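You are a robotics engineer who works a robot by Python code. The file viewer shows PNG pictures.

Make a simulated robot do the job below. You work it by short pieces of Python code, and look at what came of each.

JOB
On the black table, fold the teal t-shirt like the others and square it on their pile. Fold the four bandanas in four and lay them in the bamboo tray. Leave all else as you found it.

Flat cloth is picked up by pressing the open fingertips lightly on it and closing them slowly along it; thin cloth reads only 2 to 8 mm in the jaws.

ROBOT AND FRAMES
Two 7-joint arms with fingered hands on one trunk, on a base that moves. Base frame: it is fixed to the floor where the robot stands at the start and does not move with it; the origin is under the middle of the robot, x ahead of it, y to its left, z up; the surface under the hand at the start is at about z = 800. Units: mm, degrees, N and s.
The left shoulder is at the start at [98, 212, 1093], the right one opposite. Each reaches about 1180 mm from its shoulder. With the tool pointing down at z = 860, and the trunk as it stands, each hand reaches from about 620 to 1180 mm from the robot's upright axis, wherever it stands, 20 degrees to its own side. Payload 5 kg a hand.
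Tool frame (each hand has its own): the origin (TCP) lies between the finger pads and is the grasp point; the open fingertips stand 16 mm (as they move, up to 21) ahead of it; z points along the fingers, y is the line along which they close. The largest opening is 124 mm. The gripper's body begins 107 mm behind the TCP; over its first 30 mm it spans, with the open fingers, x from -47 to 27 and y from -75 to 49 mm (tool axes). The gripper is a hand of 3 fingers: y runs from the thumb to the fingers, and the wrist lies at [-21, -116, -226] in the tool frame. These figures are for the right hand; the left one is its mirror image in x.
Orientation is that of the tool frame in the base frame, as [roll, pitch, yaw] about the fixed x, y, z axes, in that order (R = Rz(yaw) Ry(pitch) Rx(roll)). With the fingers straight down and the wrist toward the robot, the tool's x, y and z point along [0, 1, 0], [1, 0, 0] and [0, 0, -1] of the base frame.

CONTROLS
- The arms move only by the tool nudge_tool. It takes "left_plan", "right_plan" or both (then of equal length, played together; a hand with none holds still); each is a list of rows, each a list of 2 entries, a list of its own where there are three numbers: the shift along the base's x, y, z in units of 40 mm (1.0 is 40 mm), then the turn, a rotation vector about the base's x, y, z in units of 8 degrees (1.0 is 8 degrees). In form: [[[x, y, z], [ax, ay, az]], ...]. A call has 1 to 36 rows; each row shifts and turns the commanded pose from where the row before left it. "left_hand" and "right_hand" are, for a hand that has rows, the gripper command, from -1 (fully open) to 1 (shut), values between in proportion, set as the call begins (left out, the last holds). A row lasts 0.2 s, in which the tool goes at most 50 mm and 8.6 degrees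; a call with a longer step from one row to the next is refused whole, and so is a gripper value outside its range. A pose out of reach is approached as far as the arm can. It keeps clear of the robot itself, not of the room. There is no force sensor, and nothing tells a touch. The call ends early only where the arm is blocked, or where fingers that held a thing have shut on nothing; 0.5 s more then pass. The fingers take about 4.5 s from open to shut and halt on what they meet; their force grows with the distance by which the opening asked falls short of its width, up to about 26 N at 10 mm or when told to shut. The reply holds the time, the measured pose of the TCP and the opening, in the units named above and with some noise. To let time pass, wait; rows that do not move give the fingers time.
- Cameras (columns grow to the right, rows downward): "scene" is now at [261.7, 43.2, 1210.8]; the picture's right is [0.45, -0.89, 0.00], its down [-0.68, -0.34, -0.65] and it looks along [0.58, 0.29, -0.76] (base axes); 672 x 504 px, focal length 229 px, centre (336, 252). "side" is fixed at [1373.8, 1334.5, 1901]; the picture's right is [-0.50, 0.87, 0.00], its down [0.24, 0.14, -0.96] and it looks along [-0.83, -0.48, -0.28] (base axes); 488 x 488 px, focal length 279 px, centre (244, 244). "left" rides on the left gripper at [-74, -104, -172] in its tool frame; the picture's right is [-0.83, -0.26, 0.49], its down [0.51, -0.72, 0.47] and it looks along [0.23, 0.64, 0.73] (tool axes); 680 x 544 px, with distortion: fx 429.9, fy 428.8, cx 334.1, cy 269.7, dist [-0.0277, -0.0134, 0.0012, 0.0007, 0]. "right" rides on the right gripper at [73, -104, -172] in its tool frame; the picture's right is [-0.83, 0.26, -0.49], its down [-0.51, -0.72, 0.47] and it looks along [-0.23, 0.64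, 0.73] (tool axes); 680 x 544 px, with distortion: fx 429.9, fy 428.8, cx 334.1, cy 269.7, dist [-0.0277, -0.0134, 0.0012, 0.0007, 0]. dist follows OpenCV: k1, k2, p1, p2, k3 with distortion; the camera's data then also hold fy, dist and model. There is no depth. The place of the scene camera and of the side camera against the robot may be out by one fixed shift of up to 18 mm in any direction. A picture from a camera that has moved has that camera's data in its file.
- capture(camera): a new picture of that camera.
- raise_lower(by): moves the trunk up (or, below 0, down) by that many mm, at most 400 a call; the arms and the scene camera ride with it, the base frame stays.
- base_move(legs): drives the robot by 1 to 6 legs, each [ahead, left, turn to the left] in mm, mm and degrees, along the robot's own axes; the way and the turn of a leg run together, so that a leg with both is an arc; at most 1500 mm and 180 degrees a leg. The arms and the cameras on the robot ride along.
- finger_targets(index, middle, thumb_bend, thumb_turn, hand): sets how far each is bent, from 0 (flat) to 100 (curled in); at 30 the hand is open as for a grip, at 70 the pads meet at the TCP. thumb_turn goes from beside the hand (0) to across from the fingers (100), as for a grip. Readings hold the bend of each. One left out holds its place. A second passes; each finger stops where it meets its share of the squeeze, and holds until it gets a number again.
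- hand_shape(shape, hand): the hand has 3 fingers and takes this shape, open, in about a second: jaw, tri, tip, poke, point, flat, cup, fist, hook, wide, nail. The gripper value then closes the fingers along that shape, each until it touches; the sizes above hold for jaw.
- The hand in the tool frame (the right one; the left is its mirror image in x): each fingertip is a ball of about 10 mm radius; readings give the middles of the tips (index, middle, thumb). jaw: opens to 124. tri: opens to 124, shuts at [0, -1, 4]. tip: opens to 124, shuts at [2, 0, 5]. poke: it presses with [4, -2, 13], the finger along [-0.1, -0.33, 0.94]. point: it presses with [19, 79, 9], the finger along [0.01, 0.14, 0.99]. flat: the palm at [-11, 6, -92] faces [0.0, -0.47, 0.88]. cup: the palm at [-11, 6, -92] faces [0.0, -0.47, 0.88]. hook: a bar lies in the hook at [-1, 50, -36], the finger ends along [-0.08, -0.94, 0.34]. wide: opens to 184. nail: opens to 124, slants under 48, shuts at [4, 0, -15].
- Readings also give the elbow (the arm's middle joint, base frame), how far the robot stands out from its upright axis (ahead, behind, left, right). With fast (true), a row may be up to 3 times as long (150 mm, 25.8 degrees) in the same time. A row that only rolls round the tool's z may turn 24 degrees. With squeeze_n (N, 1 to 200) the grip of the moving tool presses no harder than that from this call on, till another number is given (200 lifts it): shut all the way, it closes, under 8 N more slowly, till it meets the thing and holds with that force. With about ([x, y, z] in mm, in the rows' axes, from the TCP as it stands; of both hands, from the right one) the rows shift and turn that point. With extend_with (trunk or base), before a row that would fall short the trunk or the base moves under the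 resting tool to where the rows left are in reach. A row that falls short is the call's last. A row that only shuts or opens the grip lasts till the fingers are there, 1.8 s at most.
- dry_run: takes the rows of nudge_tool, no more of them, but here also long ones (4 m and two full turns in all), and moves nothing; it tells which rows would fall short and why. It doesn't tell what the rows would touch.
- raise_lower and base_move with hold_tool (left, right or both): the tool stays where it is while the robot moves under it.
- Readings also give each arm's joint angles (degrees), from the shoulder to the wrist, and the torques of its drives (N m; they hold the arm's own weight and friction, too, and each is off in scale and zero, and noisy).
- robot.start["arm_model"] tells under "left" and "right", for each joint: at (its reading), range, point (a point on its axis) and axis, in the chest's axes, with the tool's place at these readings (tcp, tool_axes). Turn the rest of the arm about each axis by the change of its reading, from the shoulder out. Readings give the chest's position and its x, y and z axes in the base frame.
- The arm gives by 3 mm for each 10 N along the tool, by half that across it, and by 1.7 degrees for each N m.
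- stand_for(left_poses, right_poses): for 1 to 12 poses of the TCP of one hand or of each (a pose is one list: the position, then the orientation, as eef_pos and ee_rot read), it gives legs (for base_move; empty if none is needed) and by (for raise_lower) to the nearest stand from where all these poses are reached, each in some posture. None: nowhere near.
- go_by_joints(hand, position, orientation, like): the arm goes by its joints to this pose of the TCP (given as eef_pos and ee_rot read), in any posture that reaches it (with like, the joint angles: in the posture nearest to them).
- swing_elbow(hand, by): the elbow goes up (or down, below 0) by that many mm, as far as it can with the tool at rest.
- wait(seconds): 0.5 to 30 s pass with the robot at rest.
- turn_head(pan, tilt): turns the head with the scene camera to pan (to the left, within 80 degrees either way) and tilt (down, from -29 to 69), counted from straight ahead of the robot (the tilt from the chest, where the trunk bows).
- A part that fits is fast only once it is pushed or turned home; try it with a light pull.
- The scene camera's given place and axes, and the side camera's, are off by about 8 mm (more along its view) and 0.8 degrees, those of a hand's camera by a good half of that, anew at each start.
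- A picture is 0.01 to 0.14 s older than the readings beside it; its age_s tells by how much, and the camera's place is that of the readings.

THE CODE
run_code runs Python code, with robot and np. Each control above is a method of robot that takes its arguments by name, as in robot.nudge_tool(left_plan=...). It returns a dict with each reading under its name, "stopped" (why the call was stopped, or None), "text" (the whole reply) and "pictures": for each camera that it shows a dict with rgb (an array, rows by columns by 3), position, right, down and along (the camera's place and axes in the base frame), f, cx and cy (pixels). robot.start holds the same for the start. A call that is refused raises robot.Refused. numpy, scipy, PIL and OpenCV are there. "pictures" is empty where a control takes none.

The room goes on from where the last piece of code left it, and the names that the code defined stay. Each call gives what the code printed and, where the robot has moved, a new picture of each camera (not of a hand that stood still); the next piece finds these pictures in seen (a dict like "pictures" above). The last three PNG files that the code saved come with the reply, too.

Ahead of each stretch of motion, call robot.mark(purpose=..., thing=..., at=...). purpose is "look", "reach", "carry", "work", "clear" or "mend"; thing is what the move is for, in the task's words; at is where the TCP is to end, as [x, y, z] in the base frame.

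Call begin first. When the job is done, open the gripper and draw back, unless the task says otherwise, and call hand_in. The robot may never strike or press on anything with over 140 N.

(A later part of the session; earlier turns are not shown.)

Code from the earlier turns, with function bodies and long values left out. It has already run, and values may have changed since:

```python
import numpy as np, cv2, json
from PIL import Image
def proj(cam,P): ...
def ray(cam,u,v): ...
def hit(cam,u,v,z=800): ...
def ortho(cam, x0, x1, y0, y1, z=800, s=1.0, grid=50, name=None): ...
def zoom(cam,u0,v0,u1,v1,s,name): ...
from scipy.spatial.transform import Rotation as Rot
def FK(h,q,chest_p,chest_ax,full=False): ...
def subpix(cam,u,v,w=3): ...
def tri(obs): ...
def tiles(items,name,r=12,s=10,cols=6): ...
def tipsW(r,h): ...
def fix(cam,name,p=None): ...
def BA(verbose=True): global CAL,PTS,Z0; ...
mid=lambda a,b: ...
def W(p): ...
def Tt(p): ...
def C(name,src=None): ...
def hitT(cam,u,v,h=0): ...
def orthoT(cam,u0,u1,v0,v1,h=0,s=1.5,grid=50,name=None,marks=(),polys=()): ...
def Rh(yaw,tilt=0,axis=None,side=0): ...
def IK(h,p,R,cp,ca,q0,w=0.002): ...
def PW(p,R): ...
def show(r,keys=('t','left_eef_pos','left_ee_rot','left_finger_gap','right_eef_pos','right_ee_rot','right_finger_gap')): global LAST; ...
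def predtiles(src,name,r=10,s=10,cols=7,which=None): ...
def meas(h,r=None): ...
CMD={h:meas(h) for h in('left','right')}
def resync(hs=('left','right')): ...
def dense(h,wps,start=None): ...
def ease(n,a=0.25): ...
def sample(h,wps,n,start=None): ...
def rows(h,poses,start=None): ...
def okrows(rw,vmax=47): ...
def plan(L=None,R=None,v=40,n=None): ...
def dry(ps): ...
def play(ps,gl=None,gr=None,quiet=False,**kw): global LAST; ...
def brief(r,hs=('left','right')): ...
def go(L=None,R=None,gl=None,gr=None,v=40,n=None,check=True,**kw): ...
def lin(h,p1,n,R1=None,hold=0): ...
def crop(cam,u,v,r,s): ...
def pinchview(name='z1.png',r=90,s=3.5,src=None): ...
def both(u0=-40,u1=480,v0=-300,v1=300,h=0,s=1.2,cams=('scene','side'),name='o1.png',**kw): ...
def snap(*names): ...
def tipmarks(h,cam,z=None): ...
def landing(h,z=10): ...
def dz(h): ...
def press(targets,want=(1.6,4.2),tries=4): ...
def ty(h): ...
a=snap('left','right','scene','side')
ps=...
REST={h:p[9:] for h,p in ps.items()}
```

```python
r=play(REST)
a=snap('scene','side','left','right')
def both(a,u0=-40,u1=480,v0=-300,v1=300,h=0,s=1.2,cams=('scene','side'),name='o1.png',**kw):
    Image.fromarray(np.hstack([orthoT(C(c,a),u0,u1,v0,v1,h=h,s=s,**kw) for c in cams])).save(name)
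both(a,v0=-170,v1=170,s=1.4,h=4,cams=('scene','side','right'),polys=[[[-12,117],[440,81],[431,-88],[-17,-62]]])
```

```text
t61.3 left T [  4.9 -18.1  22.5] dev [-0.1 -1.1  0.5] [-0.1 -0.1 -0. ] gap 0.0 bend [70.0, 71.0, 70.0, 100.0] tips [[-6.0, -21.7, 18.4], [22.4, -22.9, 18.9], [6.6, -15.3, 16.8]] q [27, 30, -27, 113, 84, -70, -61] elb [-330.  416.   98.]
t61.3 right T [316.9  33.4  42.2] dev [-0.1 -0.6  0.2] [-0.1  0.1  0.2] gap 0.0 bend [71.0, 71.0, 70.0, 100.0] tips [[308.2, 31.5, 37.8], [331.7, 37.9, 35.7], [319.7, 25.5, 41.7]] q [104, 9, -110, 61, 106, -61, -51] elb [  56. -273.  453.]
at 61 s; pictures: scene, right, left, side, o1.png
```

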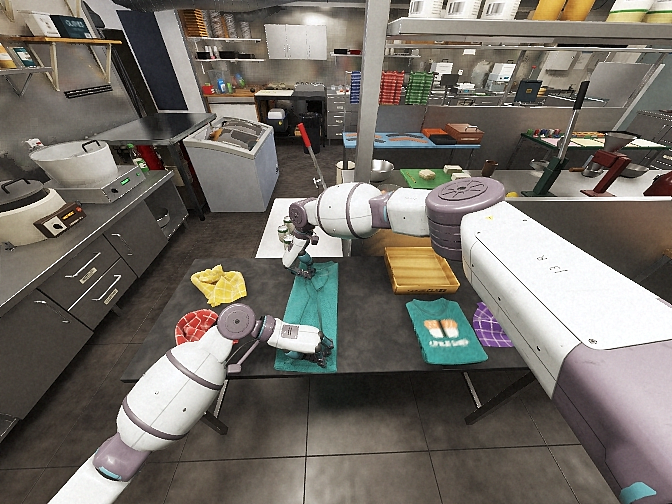

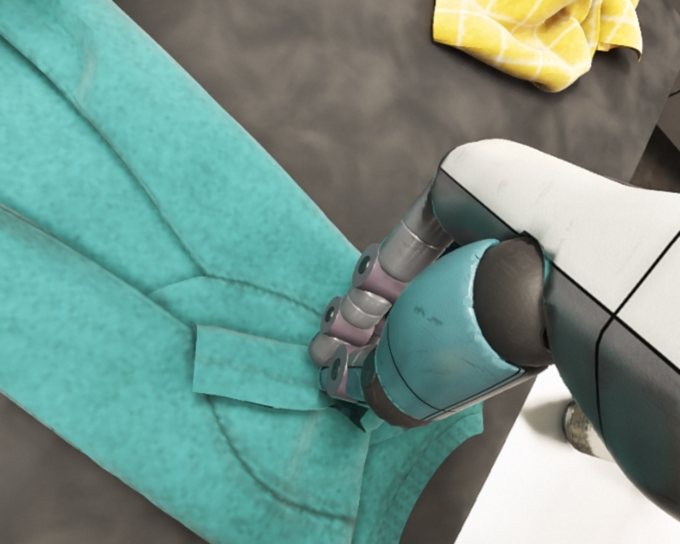

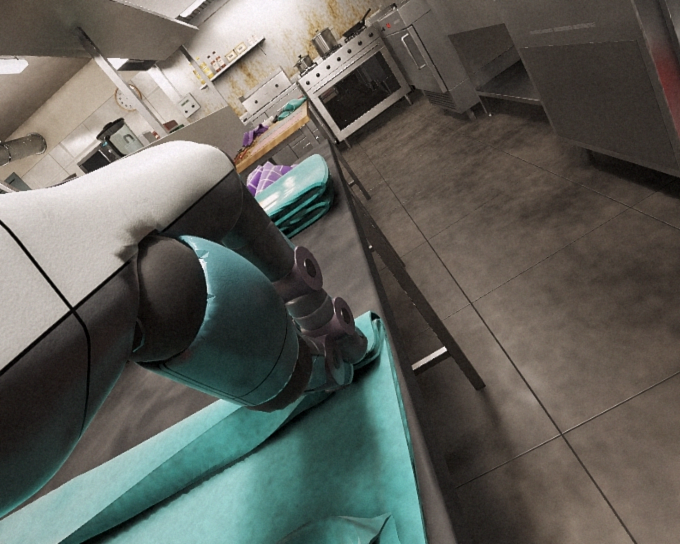

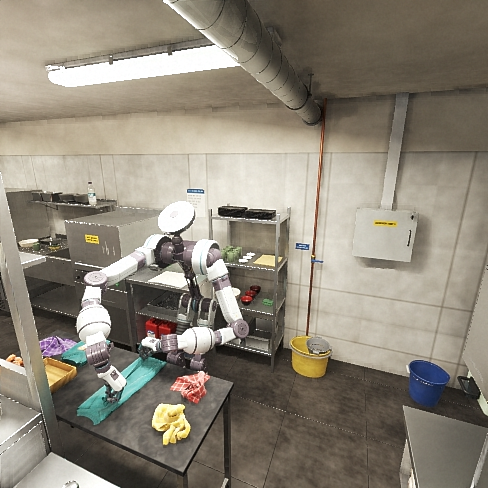

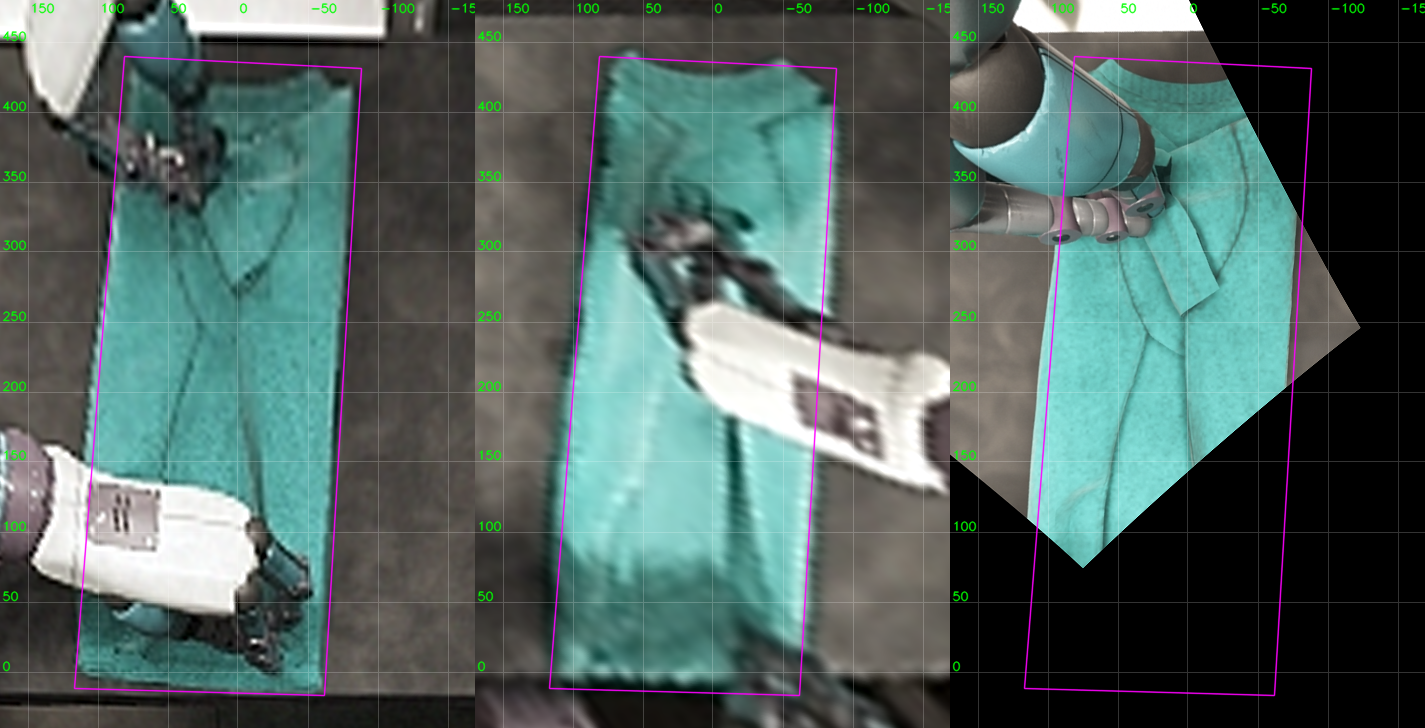

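```python
r=play({'right':lin('right',[317,28,35],2)},quiet=True)
robot.mark(purpose='clear',thing='teal t-shirt',at=list(W([317,50,42])))
r=play({'left':lin('left',[6,-15,24],2)+sample('left',[([7,12,30],Rh(-93,20))],5,start=(np.array([6,-15,24.]),CMD['left'][1])),
        'right':lin('right',[317,32,37],2)+sample('right',[([316,55,42],Rh(96,-8))],5,start=(np.array([317,32,37.]),CMD['right'][1]))},0.76,0.76)
```

```text
t63.9 left T [ 6.7 11.6 30.4] dev [-0.3 -0.4  0.4] [-0.1 -0.2  0.1] gap 13.9 bend [65.0, 65.0, 65.0, 100.0] tips [[-2.2, -5.0, 31.9], [21.9, -7.1, 32.3], [8.4, 27.5, 21.0]] q [29, 33, -27, 116, 82, -72, -58] elb [-324.  438.  113.]
t63.9 right T [316.5  54.   41.5] dev [ 0.5 -1.  -0.5] [-0.1  0.2 -0.1] gap 14.8 bend [65.0, 65.0, 65.0, 100.0] tips [[306.2, 69.5, 34.0], [329.8, 71.8, 33.3], [318.7, 35.5, 40.9]] q [98, 15, -102, 62, 113, -55, -59] elb [  43. -319.  416.]
at 64 s; pictures: scene, right, left, side
```

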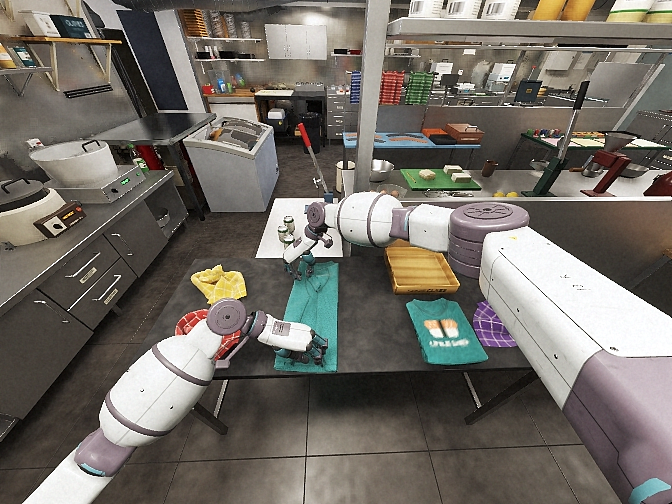

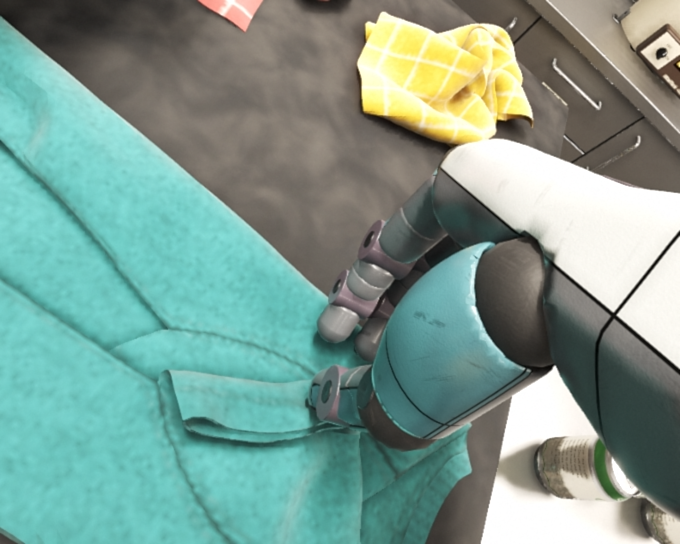

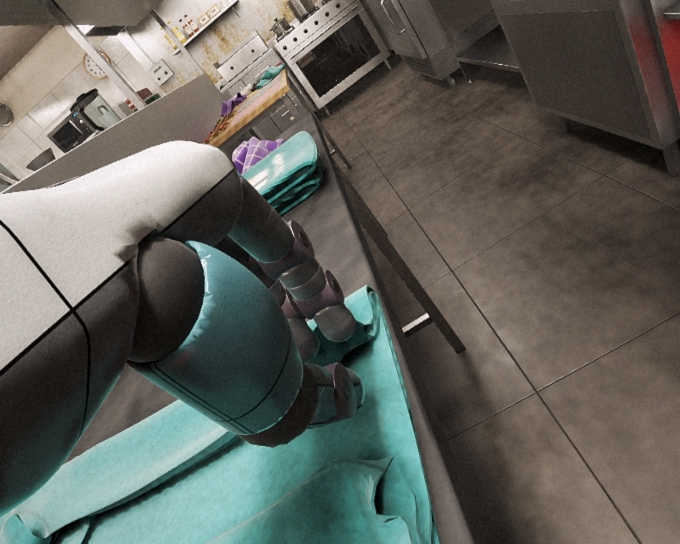

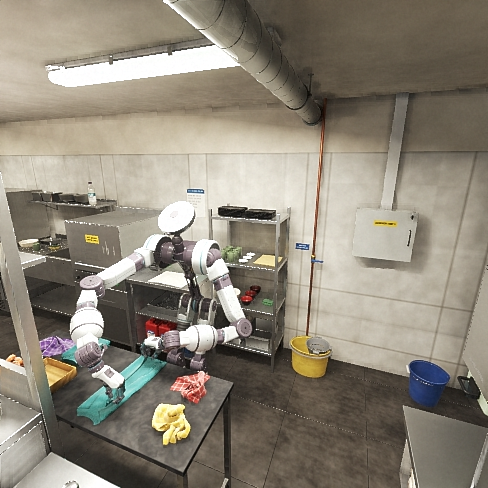

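```python
robot.mark(purpose='reach',thing='teal t-shirt, shoulders',at=list(W([400,75,80])))
ps=plan([([10,35,45],Rh(-90,15)),([90,130,110],Rh(-70,5)),([280,150,120],Rh(-45,0)),([385,100,85],Rh(-30,0))],
        [([318,50,70],Rh(92,-4)),([335,-20,110],Rh(70,0)),([360,-80,110],Rh(45,0)),([380,-90,85],Rh(30,0))],v=38)
print(len(ps['left']),dry(ps))
# crude check of the distance between the two hands along the way
def handpts(h,p,R):
    s=1 if h=='right' else -1
    loc=np.array([[0,0,0],[0,45,-30],[-10*s,55,-70],[0,-45,-45],[-5*s,-55,-100],[-5*s,10,-110],[-10*s,-35,-150],[-21*s,-83,-182],[-21*s,-116,-226],[73*s,-104,-172]],float)
    rad=np.array([22,26,28,18,24,42,42,42,55,24.])
    return p+loc@R.T,rad
def clearance(ps):
    n=len(next(iter(ps.values())));out=[]
    for i in range(n):
        a,ra=handpts('left',*(ps['left'][i] if 'left' in ps else CMD['left']));b,rb=handpts('right',*(ps['right'][i] if 'right' in ps else CMD['right']))
        out.append((np.linalg.norm(a[:,None]-b[None],axis=2)-ra[:,None]-rb[None]).min())
    return np.round(out).astype(int).tolist()
print(clearance(ps))
r=play(ps,0.64,0.64)
a=snap()
both(a,v0=-170,v1=170,s=1.4,h=4,cams=('scene','side'))
both(a,u0=300,u1=480,v0=-120,v1=120,s=3,h=4,cams=('left','right'),name='o2.png',grid=20)
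```

```text
19 every row is in reach
left fingertips at the last pose, as now bent (base frame): [[821.0, 316.0, 881.0], [830.0, 338.0, 881.0], [792.0, 336.0, 883.0]]
right fingertips at the last pose, as now bent (base frame): [[840.0, 157.0, 881.0], [855.0, 139.0, 881.0], [818.0, 129.0, 883.0]]
[200, 202, 203, 197, 187, 181, 175, 163, 148, 136, 128, 126, 124, 123, 118, 110, 102, 96, 93]
t68.5 left T [384.5  98.8  85.1] dev [-0.5 -1.2  0.1] [-0.   0.1 -0.2] gap 20.9 bend [63.0, 63.0, 63.0, 100.0] tips [[399.0, 81.3, 80.0], [410.8, 101.6, 79.7], [365.6, 109.9, 82.4]] q [60, 20, -30, 82, 39, -73, -5] elb [-98. 340. 190.]
t68.5 right T [380.3 -91.1  84.5] dev [ 0.3 -1.1 -0.5] [0.1 0.2 0.1] gap 21.7 bend [63.0, 63.0, 63.0, 100.0] tips [[393.6, -74.7, 79.9], [406.1, -93.2, 79.1], [361.5, -102.4, 81.1]] q [113, 30, -122, 82, 73, -28, 38] elb [  13. -440.  521.]
at 68 s; pictures: scene, right, left, side, o1.png, o2.png
```

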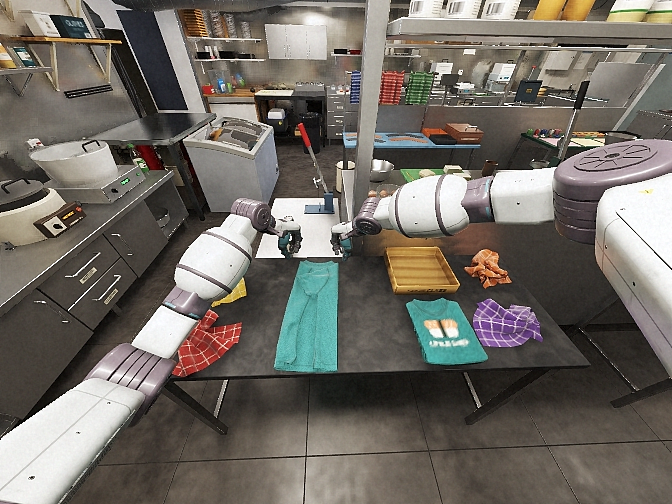

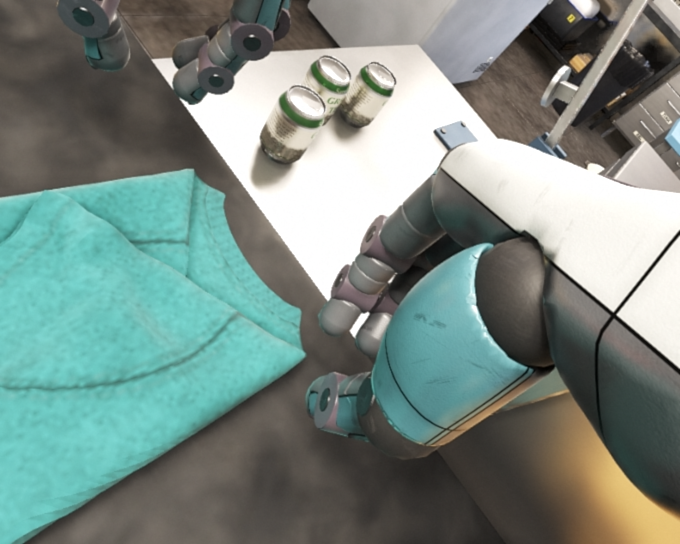

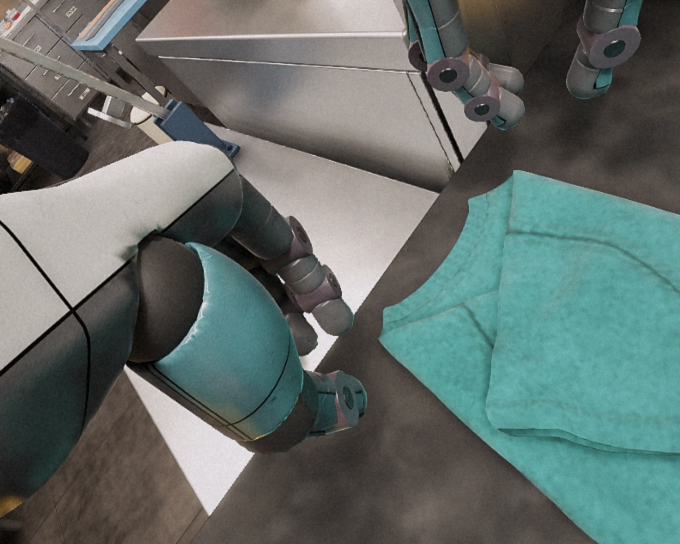

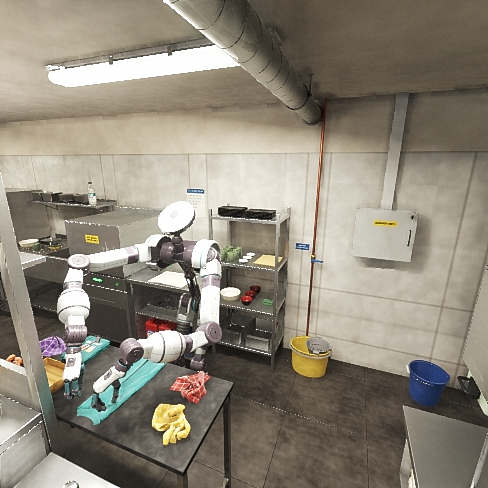

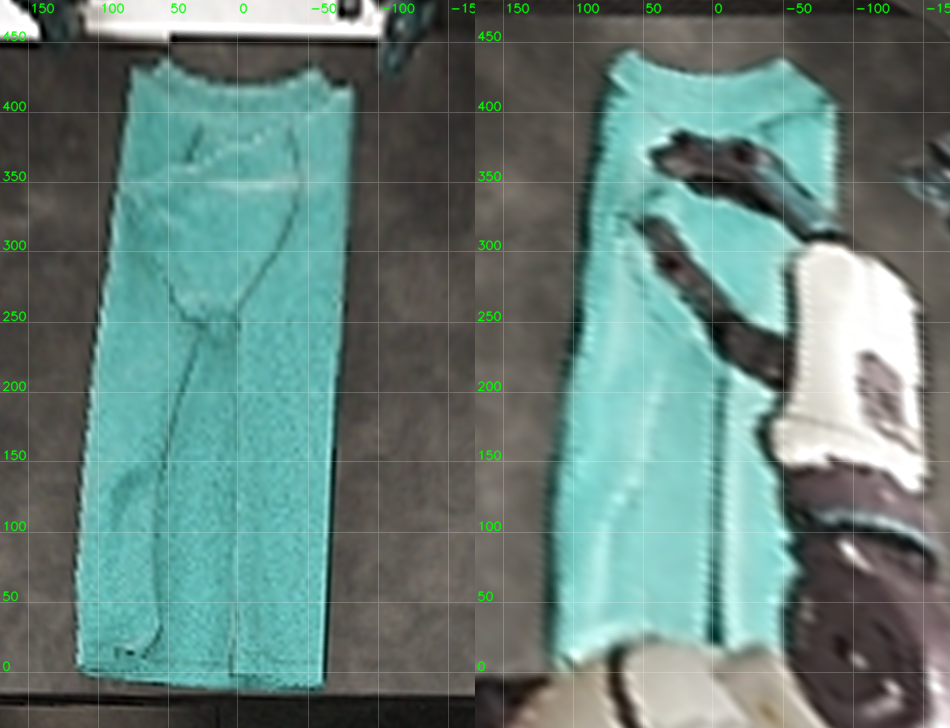

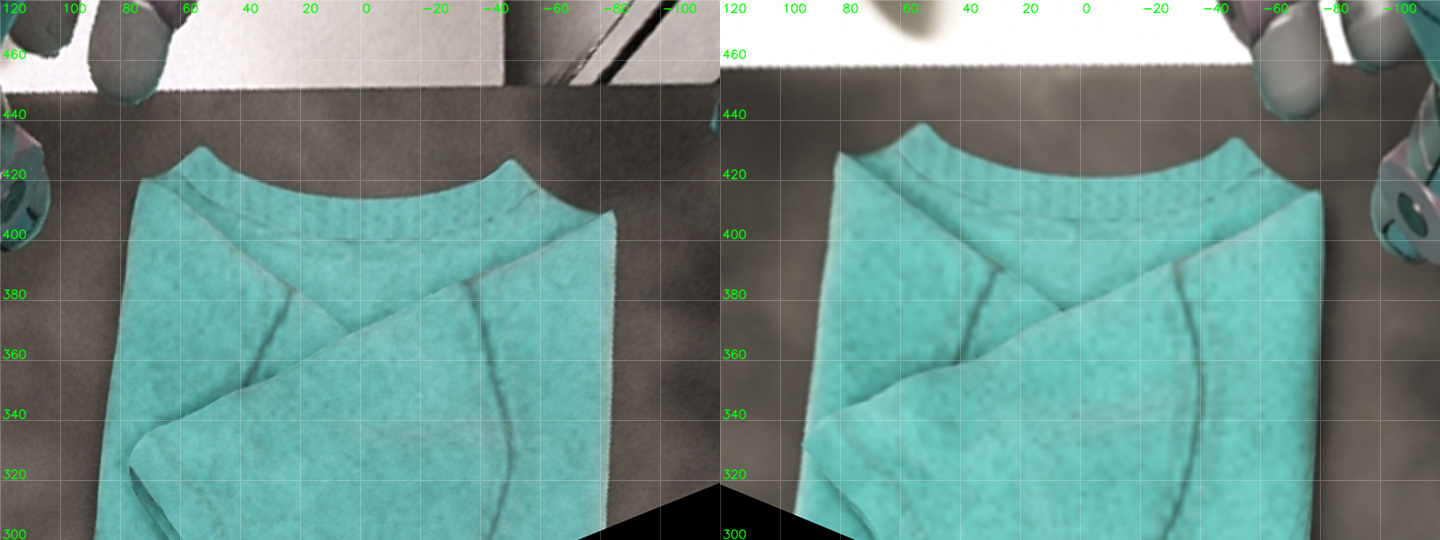

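```python
robot.mark(purpose='reach',thing='teal t-shirt, shoulders',at=list(W([403,62,12])))
RL=Rh(-22,-3,side=-3);RR=Rh(14,-3,side=3)
print(RL[:,2],RR[:,2])
ps=plan([([403,62,40],RL)],[([402,-63.5,44],RR)],v=20);print(clearance(ps),dry(ps))
```

```text
[-0.06806395 -0.02894653 -0.99726095] [-0.06337297  0.03813749 -0.99726095]
[84, 66, 34, 15] every row is in reach
left fingertips at the last pose, as now bent (base frame): [[850.0, 281.0, 836.0], [856.0, 305.0, 834.0], [810.0, 299.0, 840.0]]
right fingertips at the last pose, as now bent (base frame): [[865.0, 185.0, 839.0], [875.0, 164.0, 838.0], [829.0, 161.0, 843.0]]
at 68 s; pictures: scene, side
```

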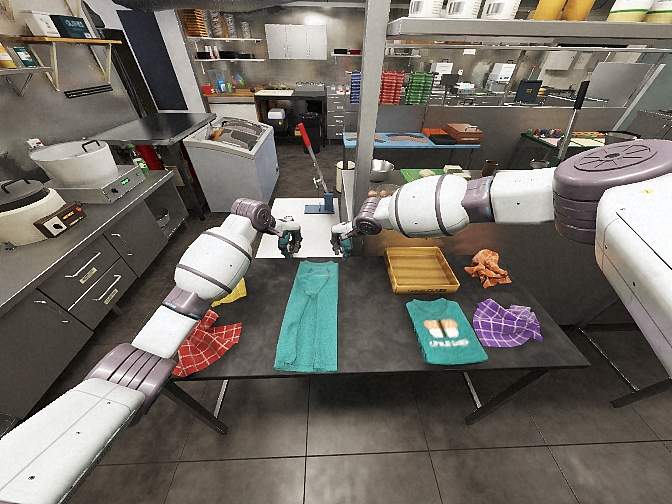

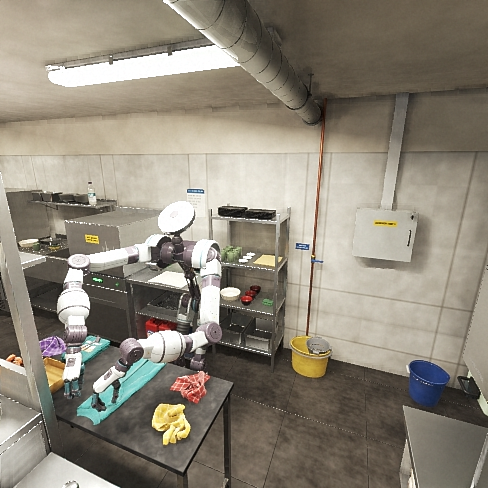

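```python
RL=Rh(-27,-3,side=-3);RR=Rh(19,-3,side=3)
ps=plan([([400,61,50],RL),([400,61,22],RL)],[([402,-62.5,54],RR),([402,-62.5,27],RR)],v=20);print(clearance(ps))
play(ps,quiet=True)
r=press({'left':([400,61,11],RL),'right':([402,-62.5,17],RR)},want=(2.2,4.5))
a=snap('left','right');pinchview(src=a,r=110,s=3.2)
```

```text
[83, 61, 46, 37, 32, 32, 32]
{'left': (np.float64(11.0), np.float64(0.9)), 'right': (np.float64(17.0), np.float64(2.8))}
{'left': (np.float64(9.1), np.float64(2.2)), 'right': (np.float64(17.0), np.float64(2.7))}
{'left': (np.float64(8.5), np.float64(2.4)), 'right': (np.float64(17.0), np.float64(3.2))}
t73.0 left T [399.3  60.1  10.9] dev [-0.7 -0.9  2.4] [-0. -0.  0.] gap 22.7 bend [63.0, 63.0, 63.0, 100.0] tips [[414.7, 43.2, 6.5], [424.9, 64.3, 3.7], [380.2, 69.6, 8.9]] q [61, 14, -31, 70, 36, -68, -3] elb [-88. 293. 182.]
t73.0 right T [402.  -63.3  20.2] dev [-0.  -0.8  3.2] [ 0.  -0.1  0. ] gap 19.5 bend [63.0, 63.0, 64.0, 100.0] tips [[418.8, -48.6, 14.5], [426.4, -70.2, 13.1], [380.4, -70.2, 17.6]] q [106, 23, -120, 72, 70, -31, 50] elb [  33. -389.  471.]
at 73 s; pictures: scene, right, left, side, z1.png
```

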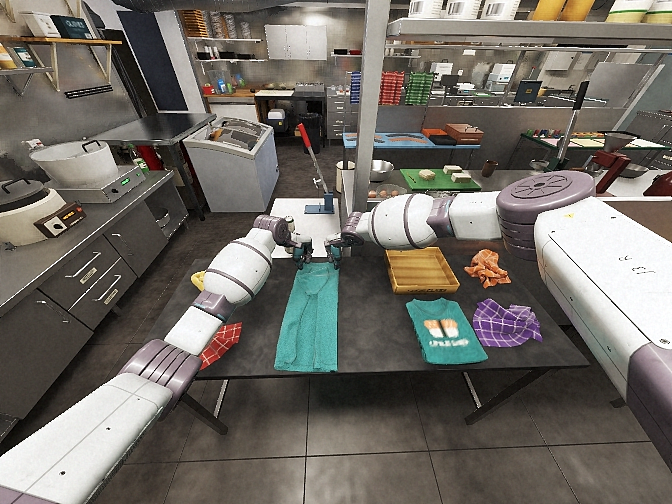

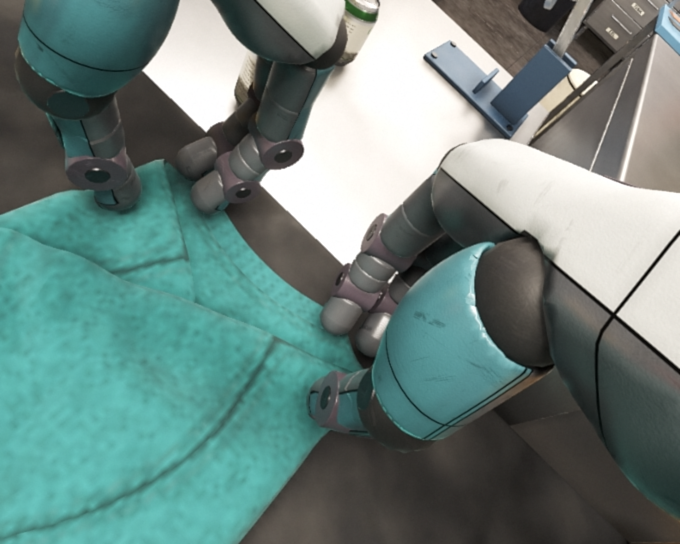

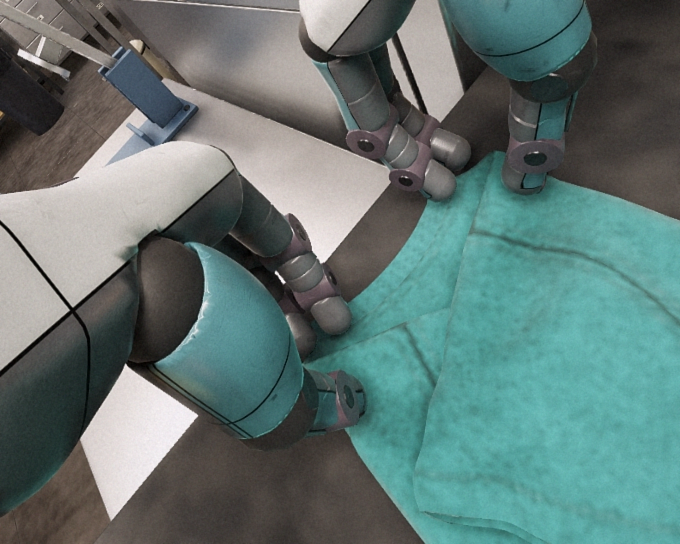

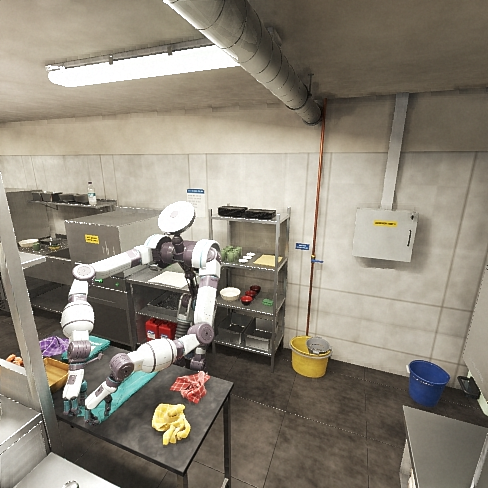

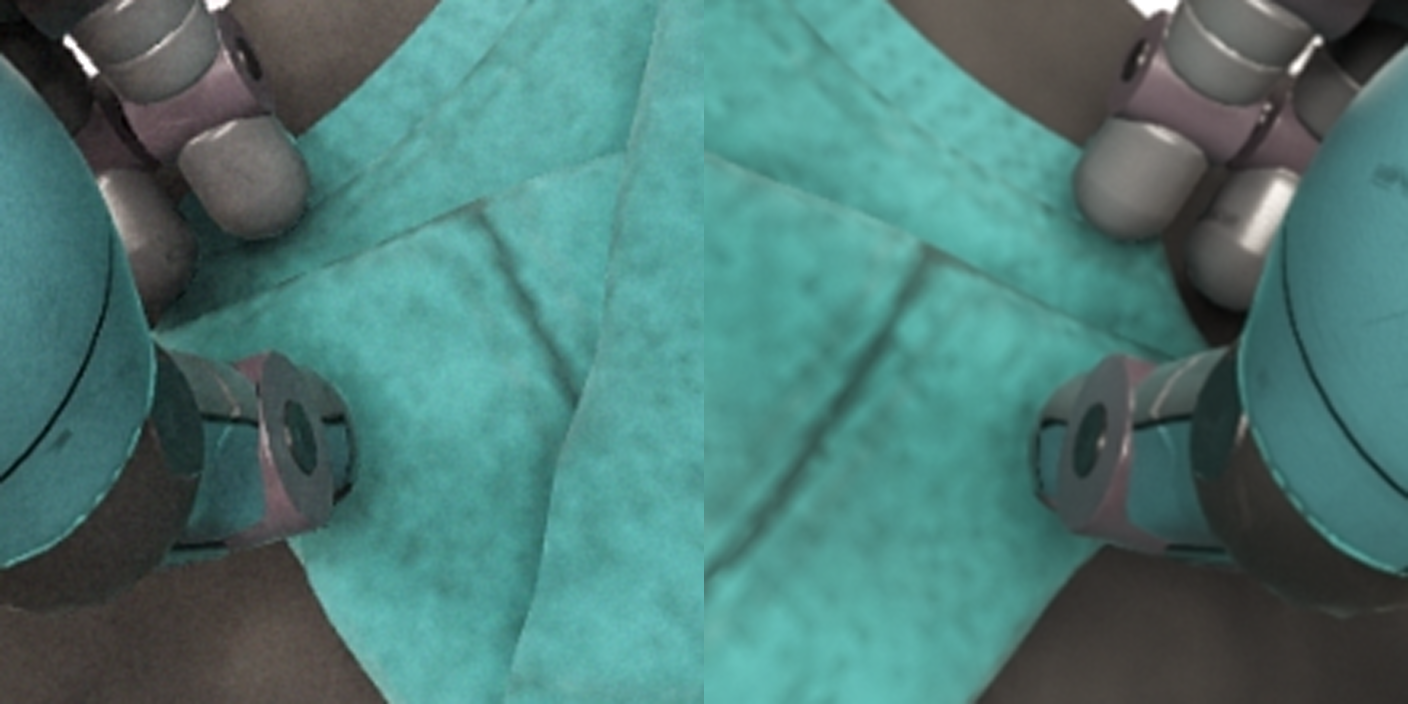

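```python
RL=Rh(-27,-1,side=-2);RR=Rh(19,-1,side=2)
r=play({'left':lin('left',CMD['left'][0]+[-13,-4.5,0],4,R1=RL,hold=3),'right':lin('right',CMD['right'][0]+[-14,4.5,0],4,R1=RR,hold=3)},1,1)
```

```text
t75.0 left T [386.8  54.7  12. ] dev [-0.2 -1.8  3.5] [ 0.2  0.1 -0.2] gap 0.0 bend [67.0, 71.0, 70.0, 100.0] tips [[392.6, 47.2, 6.4], [399.6, 66.5, 6.0], [378.8, 61.8, 7.6]] q [58, 15, -31, 75, 34, -67, -2] elb [-102.  299.  170.]
t75.0 right T [387.9 -57.9  20.2] dev [-0.1  0.1  3.2] [ 0.2 -0.   0.1] gap 0.0 bend [70.0, 71.0, 70.0, 100.0] tips [[388.3, -48.5, 15.0], [397.2, -71.6, 14.8], [381.1, -60.4, 16.8]] q [107, 24, -121, 76, 61, -31, 59] elb [  30. -397.  474.]
at 75 s; pictures: scene, right, left, side
```

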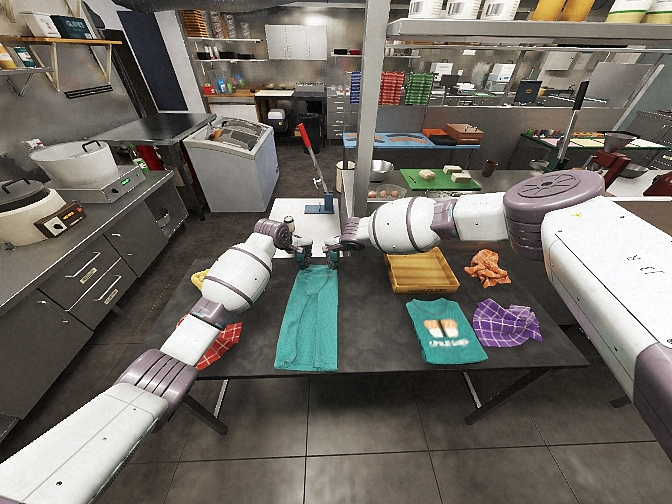

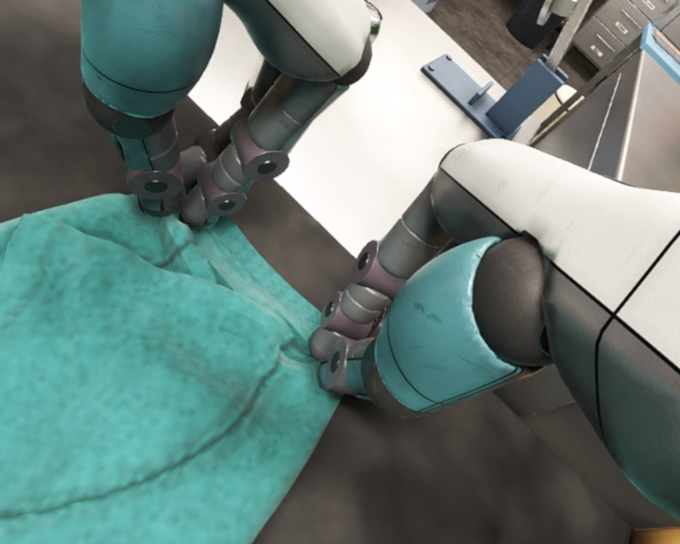

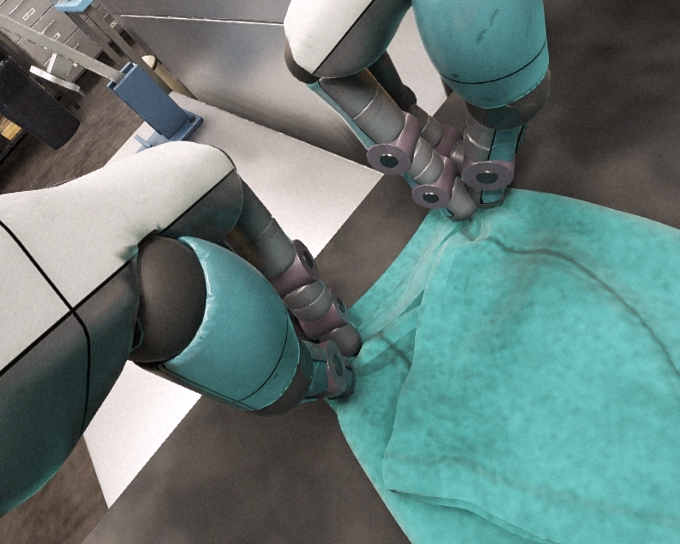

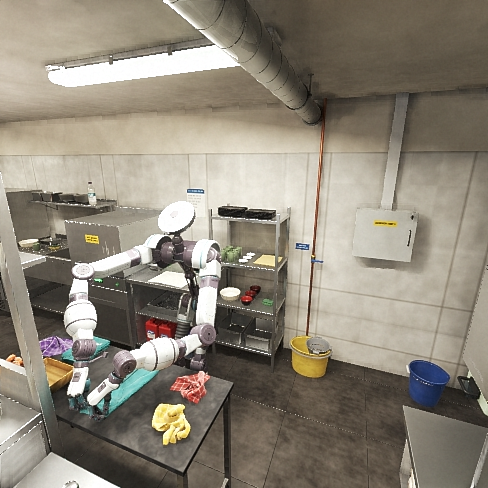

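```python
robot.mark(purpose='work',thing='teal t-shirt, fold in half with the print up',at=list(W([17,82,30])))
Ry=lambda a:Rot.from_euler('y',a,degrees=True).as_matrix()
Rz=lambda a:Rot.from_euler('z',a,degrees=True).as_matrix()
Rx=lambda a:Rot.from_euler('x',a,degrees=True).as_matrix()
prof=[(-22,52,0),(-100,122,-8),(-185,160,-18),(-280,118,-30),(-345,62,-38),(-366,26,-42)]
def wp(h):
    p,R=CMD[h];p=p+[0,0,3]
    return [(p+[ds,-ds*0.069,dh],Ry(a)@R) for ds,dh,a in prof]
ps=plan(wp('left'),wp('right'),v=26);print(len(ps['left']),dry(ps),clearance(ps))
k=len(ps['left'])//2
r=play({h:p[:k] for h,p in ps.items()});REST={h:p[k:] for h,p in ps.items()}
```

```text
25 every row is in reach
left fingertips at the last pose, as now bent (base frame): [[458.0, 248.0, 836.0], [463.0, 271.0, 843.0], [448.0, 263.0, 832.0]]
right fingertips at the last pose, as now bent (base frame): [[471.0, 154.0, 844.0], [481.0, 131.0, 848.0], [468.0, 141.0, 840.0]] [23, 23, 23, 23, 23, 23, 23, 23, 23, 23, 23, 23, 23, 23, 23, 23, 23, 23, 23, 23, 23, 23, 23, 23, 23]
t79.2 left T [225.6  66.2 167.9] dev [ 0.4 -1.5  0.7] [-0.1  0.3 -0.1] gap 0.0 bend [69.0, 71.0, 70.0, 100.0] tips [[229.0, 57.0, 162.8], [239.2, 79.0, 164.9], [220.5, 72.8, 162.9]] q [45, 26, -27, 120, 26, -78, 12] elb [-204.  390.  133.]
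t79.2 right T [225.7 -48.2 175.8] dev [-0.5 -1.3  0.1] [ 0.1  0.1 -0.1] gap 0.0 bend [70.0, 71.0, 70.0, 100.0] tips [[227.2, -37.0, 171.3], [234.8, -62.5, 172.9], [221.9, -50.3, 171.1]] q [115, 40, -116, 120, 27, -57, 88] elb [ -29. -511.  533.]
at 79 s; pictures: scene, right, left, side
```

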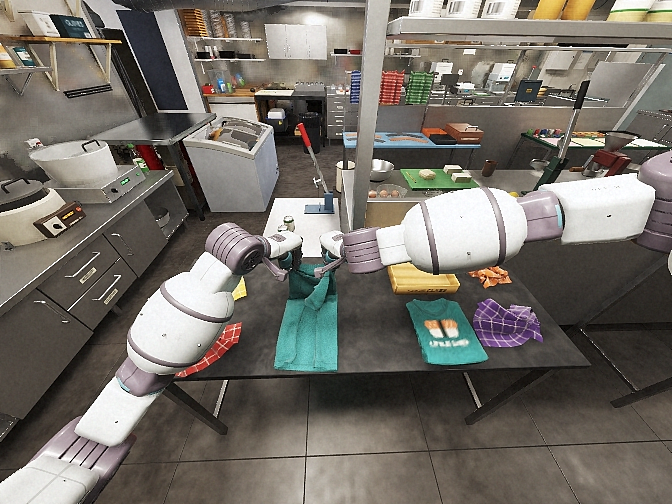

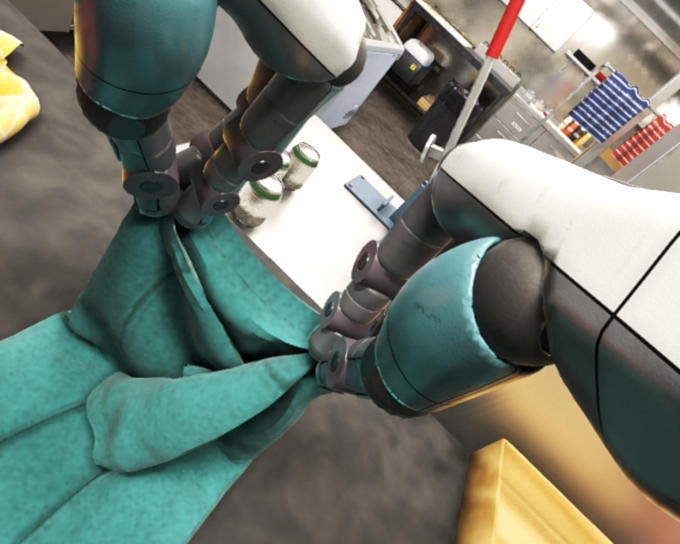

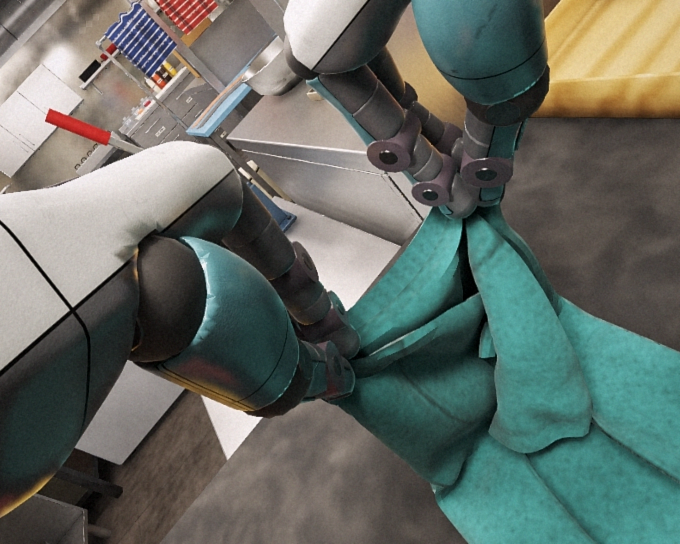

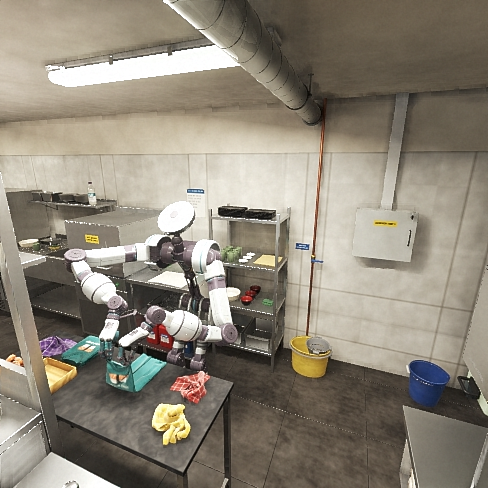

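```python
r=play(REST)
a=snap()
both(a,u0=-60,u1=300,v0=-130,v1=180,s=2.2,h=12,cams=('scene','side'),polys=[[[2,115],[215,101],[203,-75],[-10,-62]]])
```

```text
t83.0 left T [20.8 80.7 38.2] dev [-0.2 -1.1  0.7] [0.1 0.1 0.1] gap 0.0 bend [69.0, 71.0, 70.0, 100.0] tips [[26.2, 71.6, 35.2], [33.0, 93.0, 41.3], [18.4, 87.3, 31.5]] q [-4, 28, -23, 134, -21, -31, 19] elb [-560.  404.  107.]
t83.0 right T [ 22.  -34.   46.1] dev [ 0.  -1.3  0.1] [-0.1  0.  -0.1] gap 0.0 bend [70.0, 71.0, 70.0, 100.0] tips [[25.4, -22.9, 42.7], [31.2, -47.8, 47.2], [20.7, -36.2, 40.2]] q [79, 38, -121, 132, -39, -92, 95] elb [ -87. -500.  295.]
at 83 s; pictures: scene, right, left, side, o1.png
```

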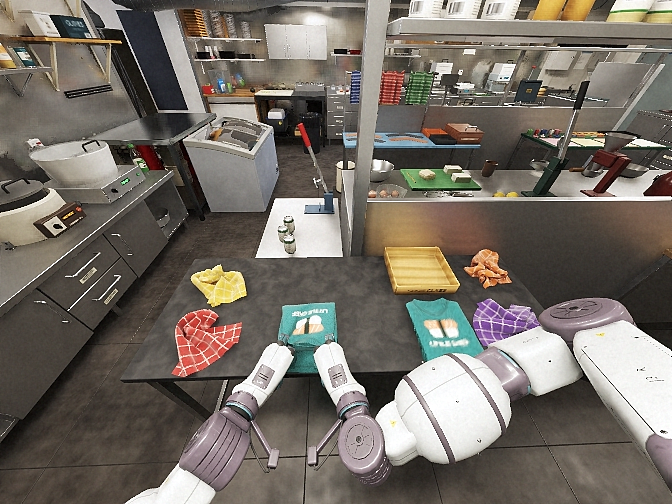

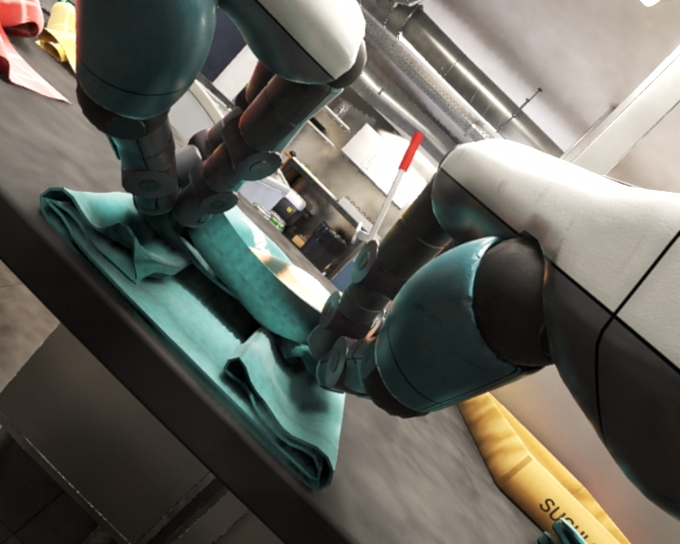

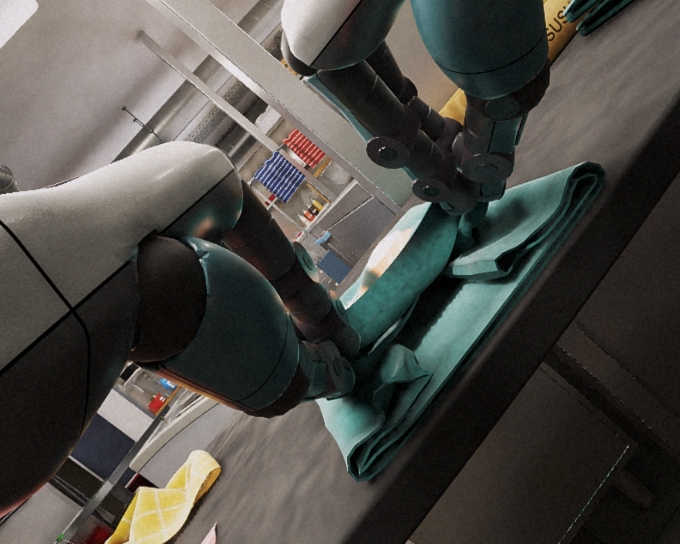

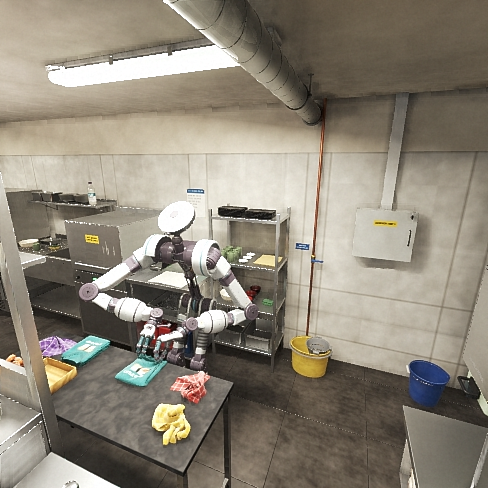

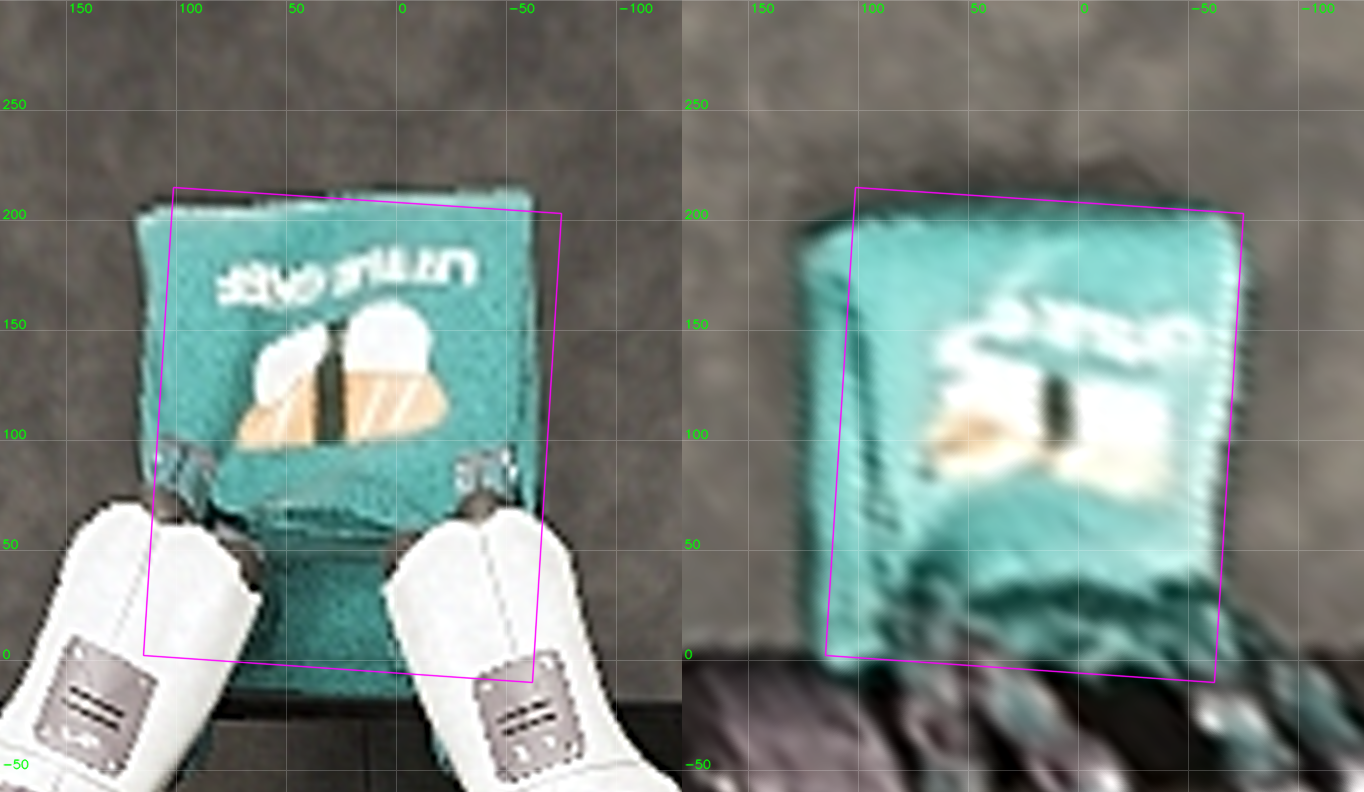

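```python
L_,R_=C('left',a),C('right',a)
for lab,(l,r_) in {'hemL':((362,477),(43,203)),'hemR':((603,172),(322,483))}.items():
    X,e=tri([(L_,*l),(R_,*r_)]);print(lab,Tt(X).round(1),e,hitT(L_,*l,-2).round(0),hitT(R_,*r_,7).round(0))
def rot_crop(cam,P,r,s):
    # crop round a table point with the picture turned so that up is up
    u,v=proj(cam,W(P));u2,v2=proj(cam,W(np.array(P)+[0,0,20.]))
    ang=np.degrees(np.arctan2(u2-u,-(v2-v)))
    M=cv2.getRotationMatrix2D((float(u),float(v)),ang,s);M[:,2]+=[r*s-u,r*s*0.6-v]
    return cv2.warpAffine(cam['rgb'],M,(int(2*r*s),int(1.2*r*s)),flags=cv2.INTER_CUBIC)
gam=lambda im,g=0.65:(255*(im/255.)**g).astype(np.uint8)
Image.fromarray(gam(np.vstack([rot_crop(L_,[20,25,25],230,2.4),rot_crop(R_,[20,25,25],230,2.4)]))).save('z1.png')
```

```text
hemL [ -5.9 110.2   4.2] [np.float64(3.9), np.float64(3.9)] [ -2. 111.  -2.] [ -3. 111.   7.]
hemR [-24.4 -56.4  12.5] [np.float64(4.3), np.float64(4.3)] [ -5. -73.  -2.] [ -5. -62.   7.]
at 83 s; pictures: z1.png
```

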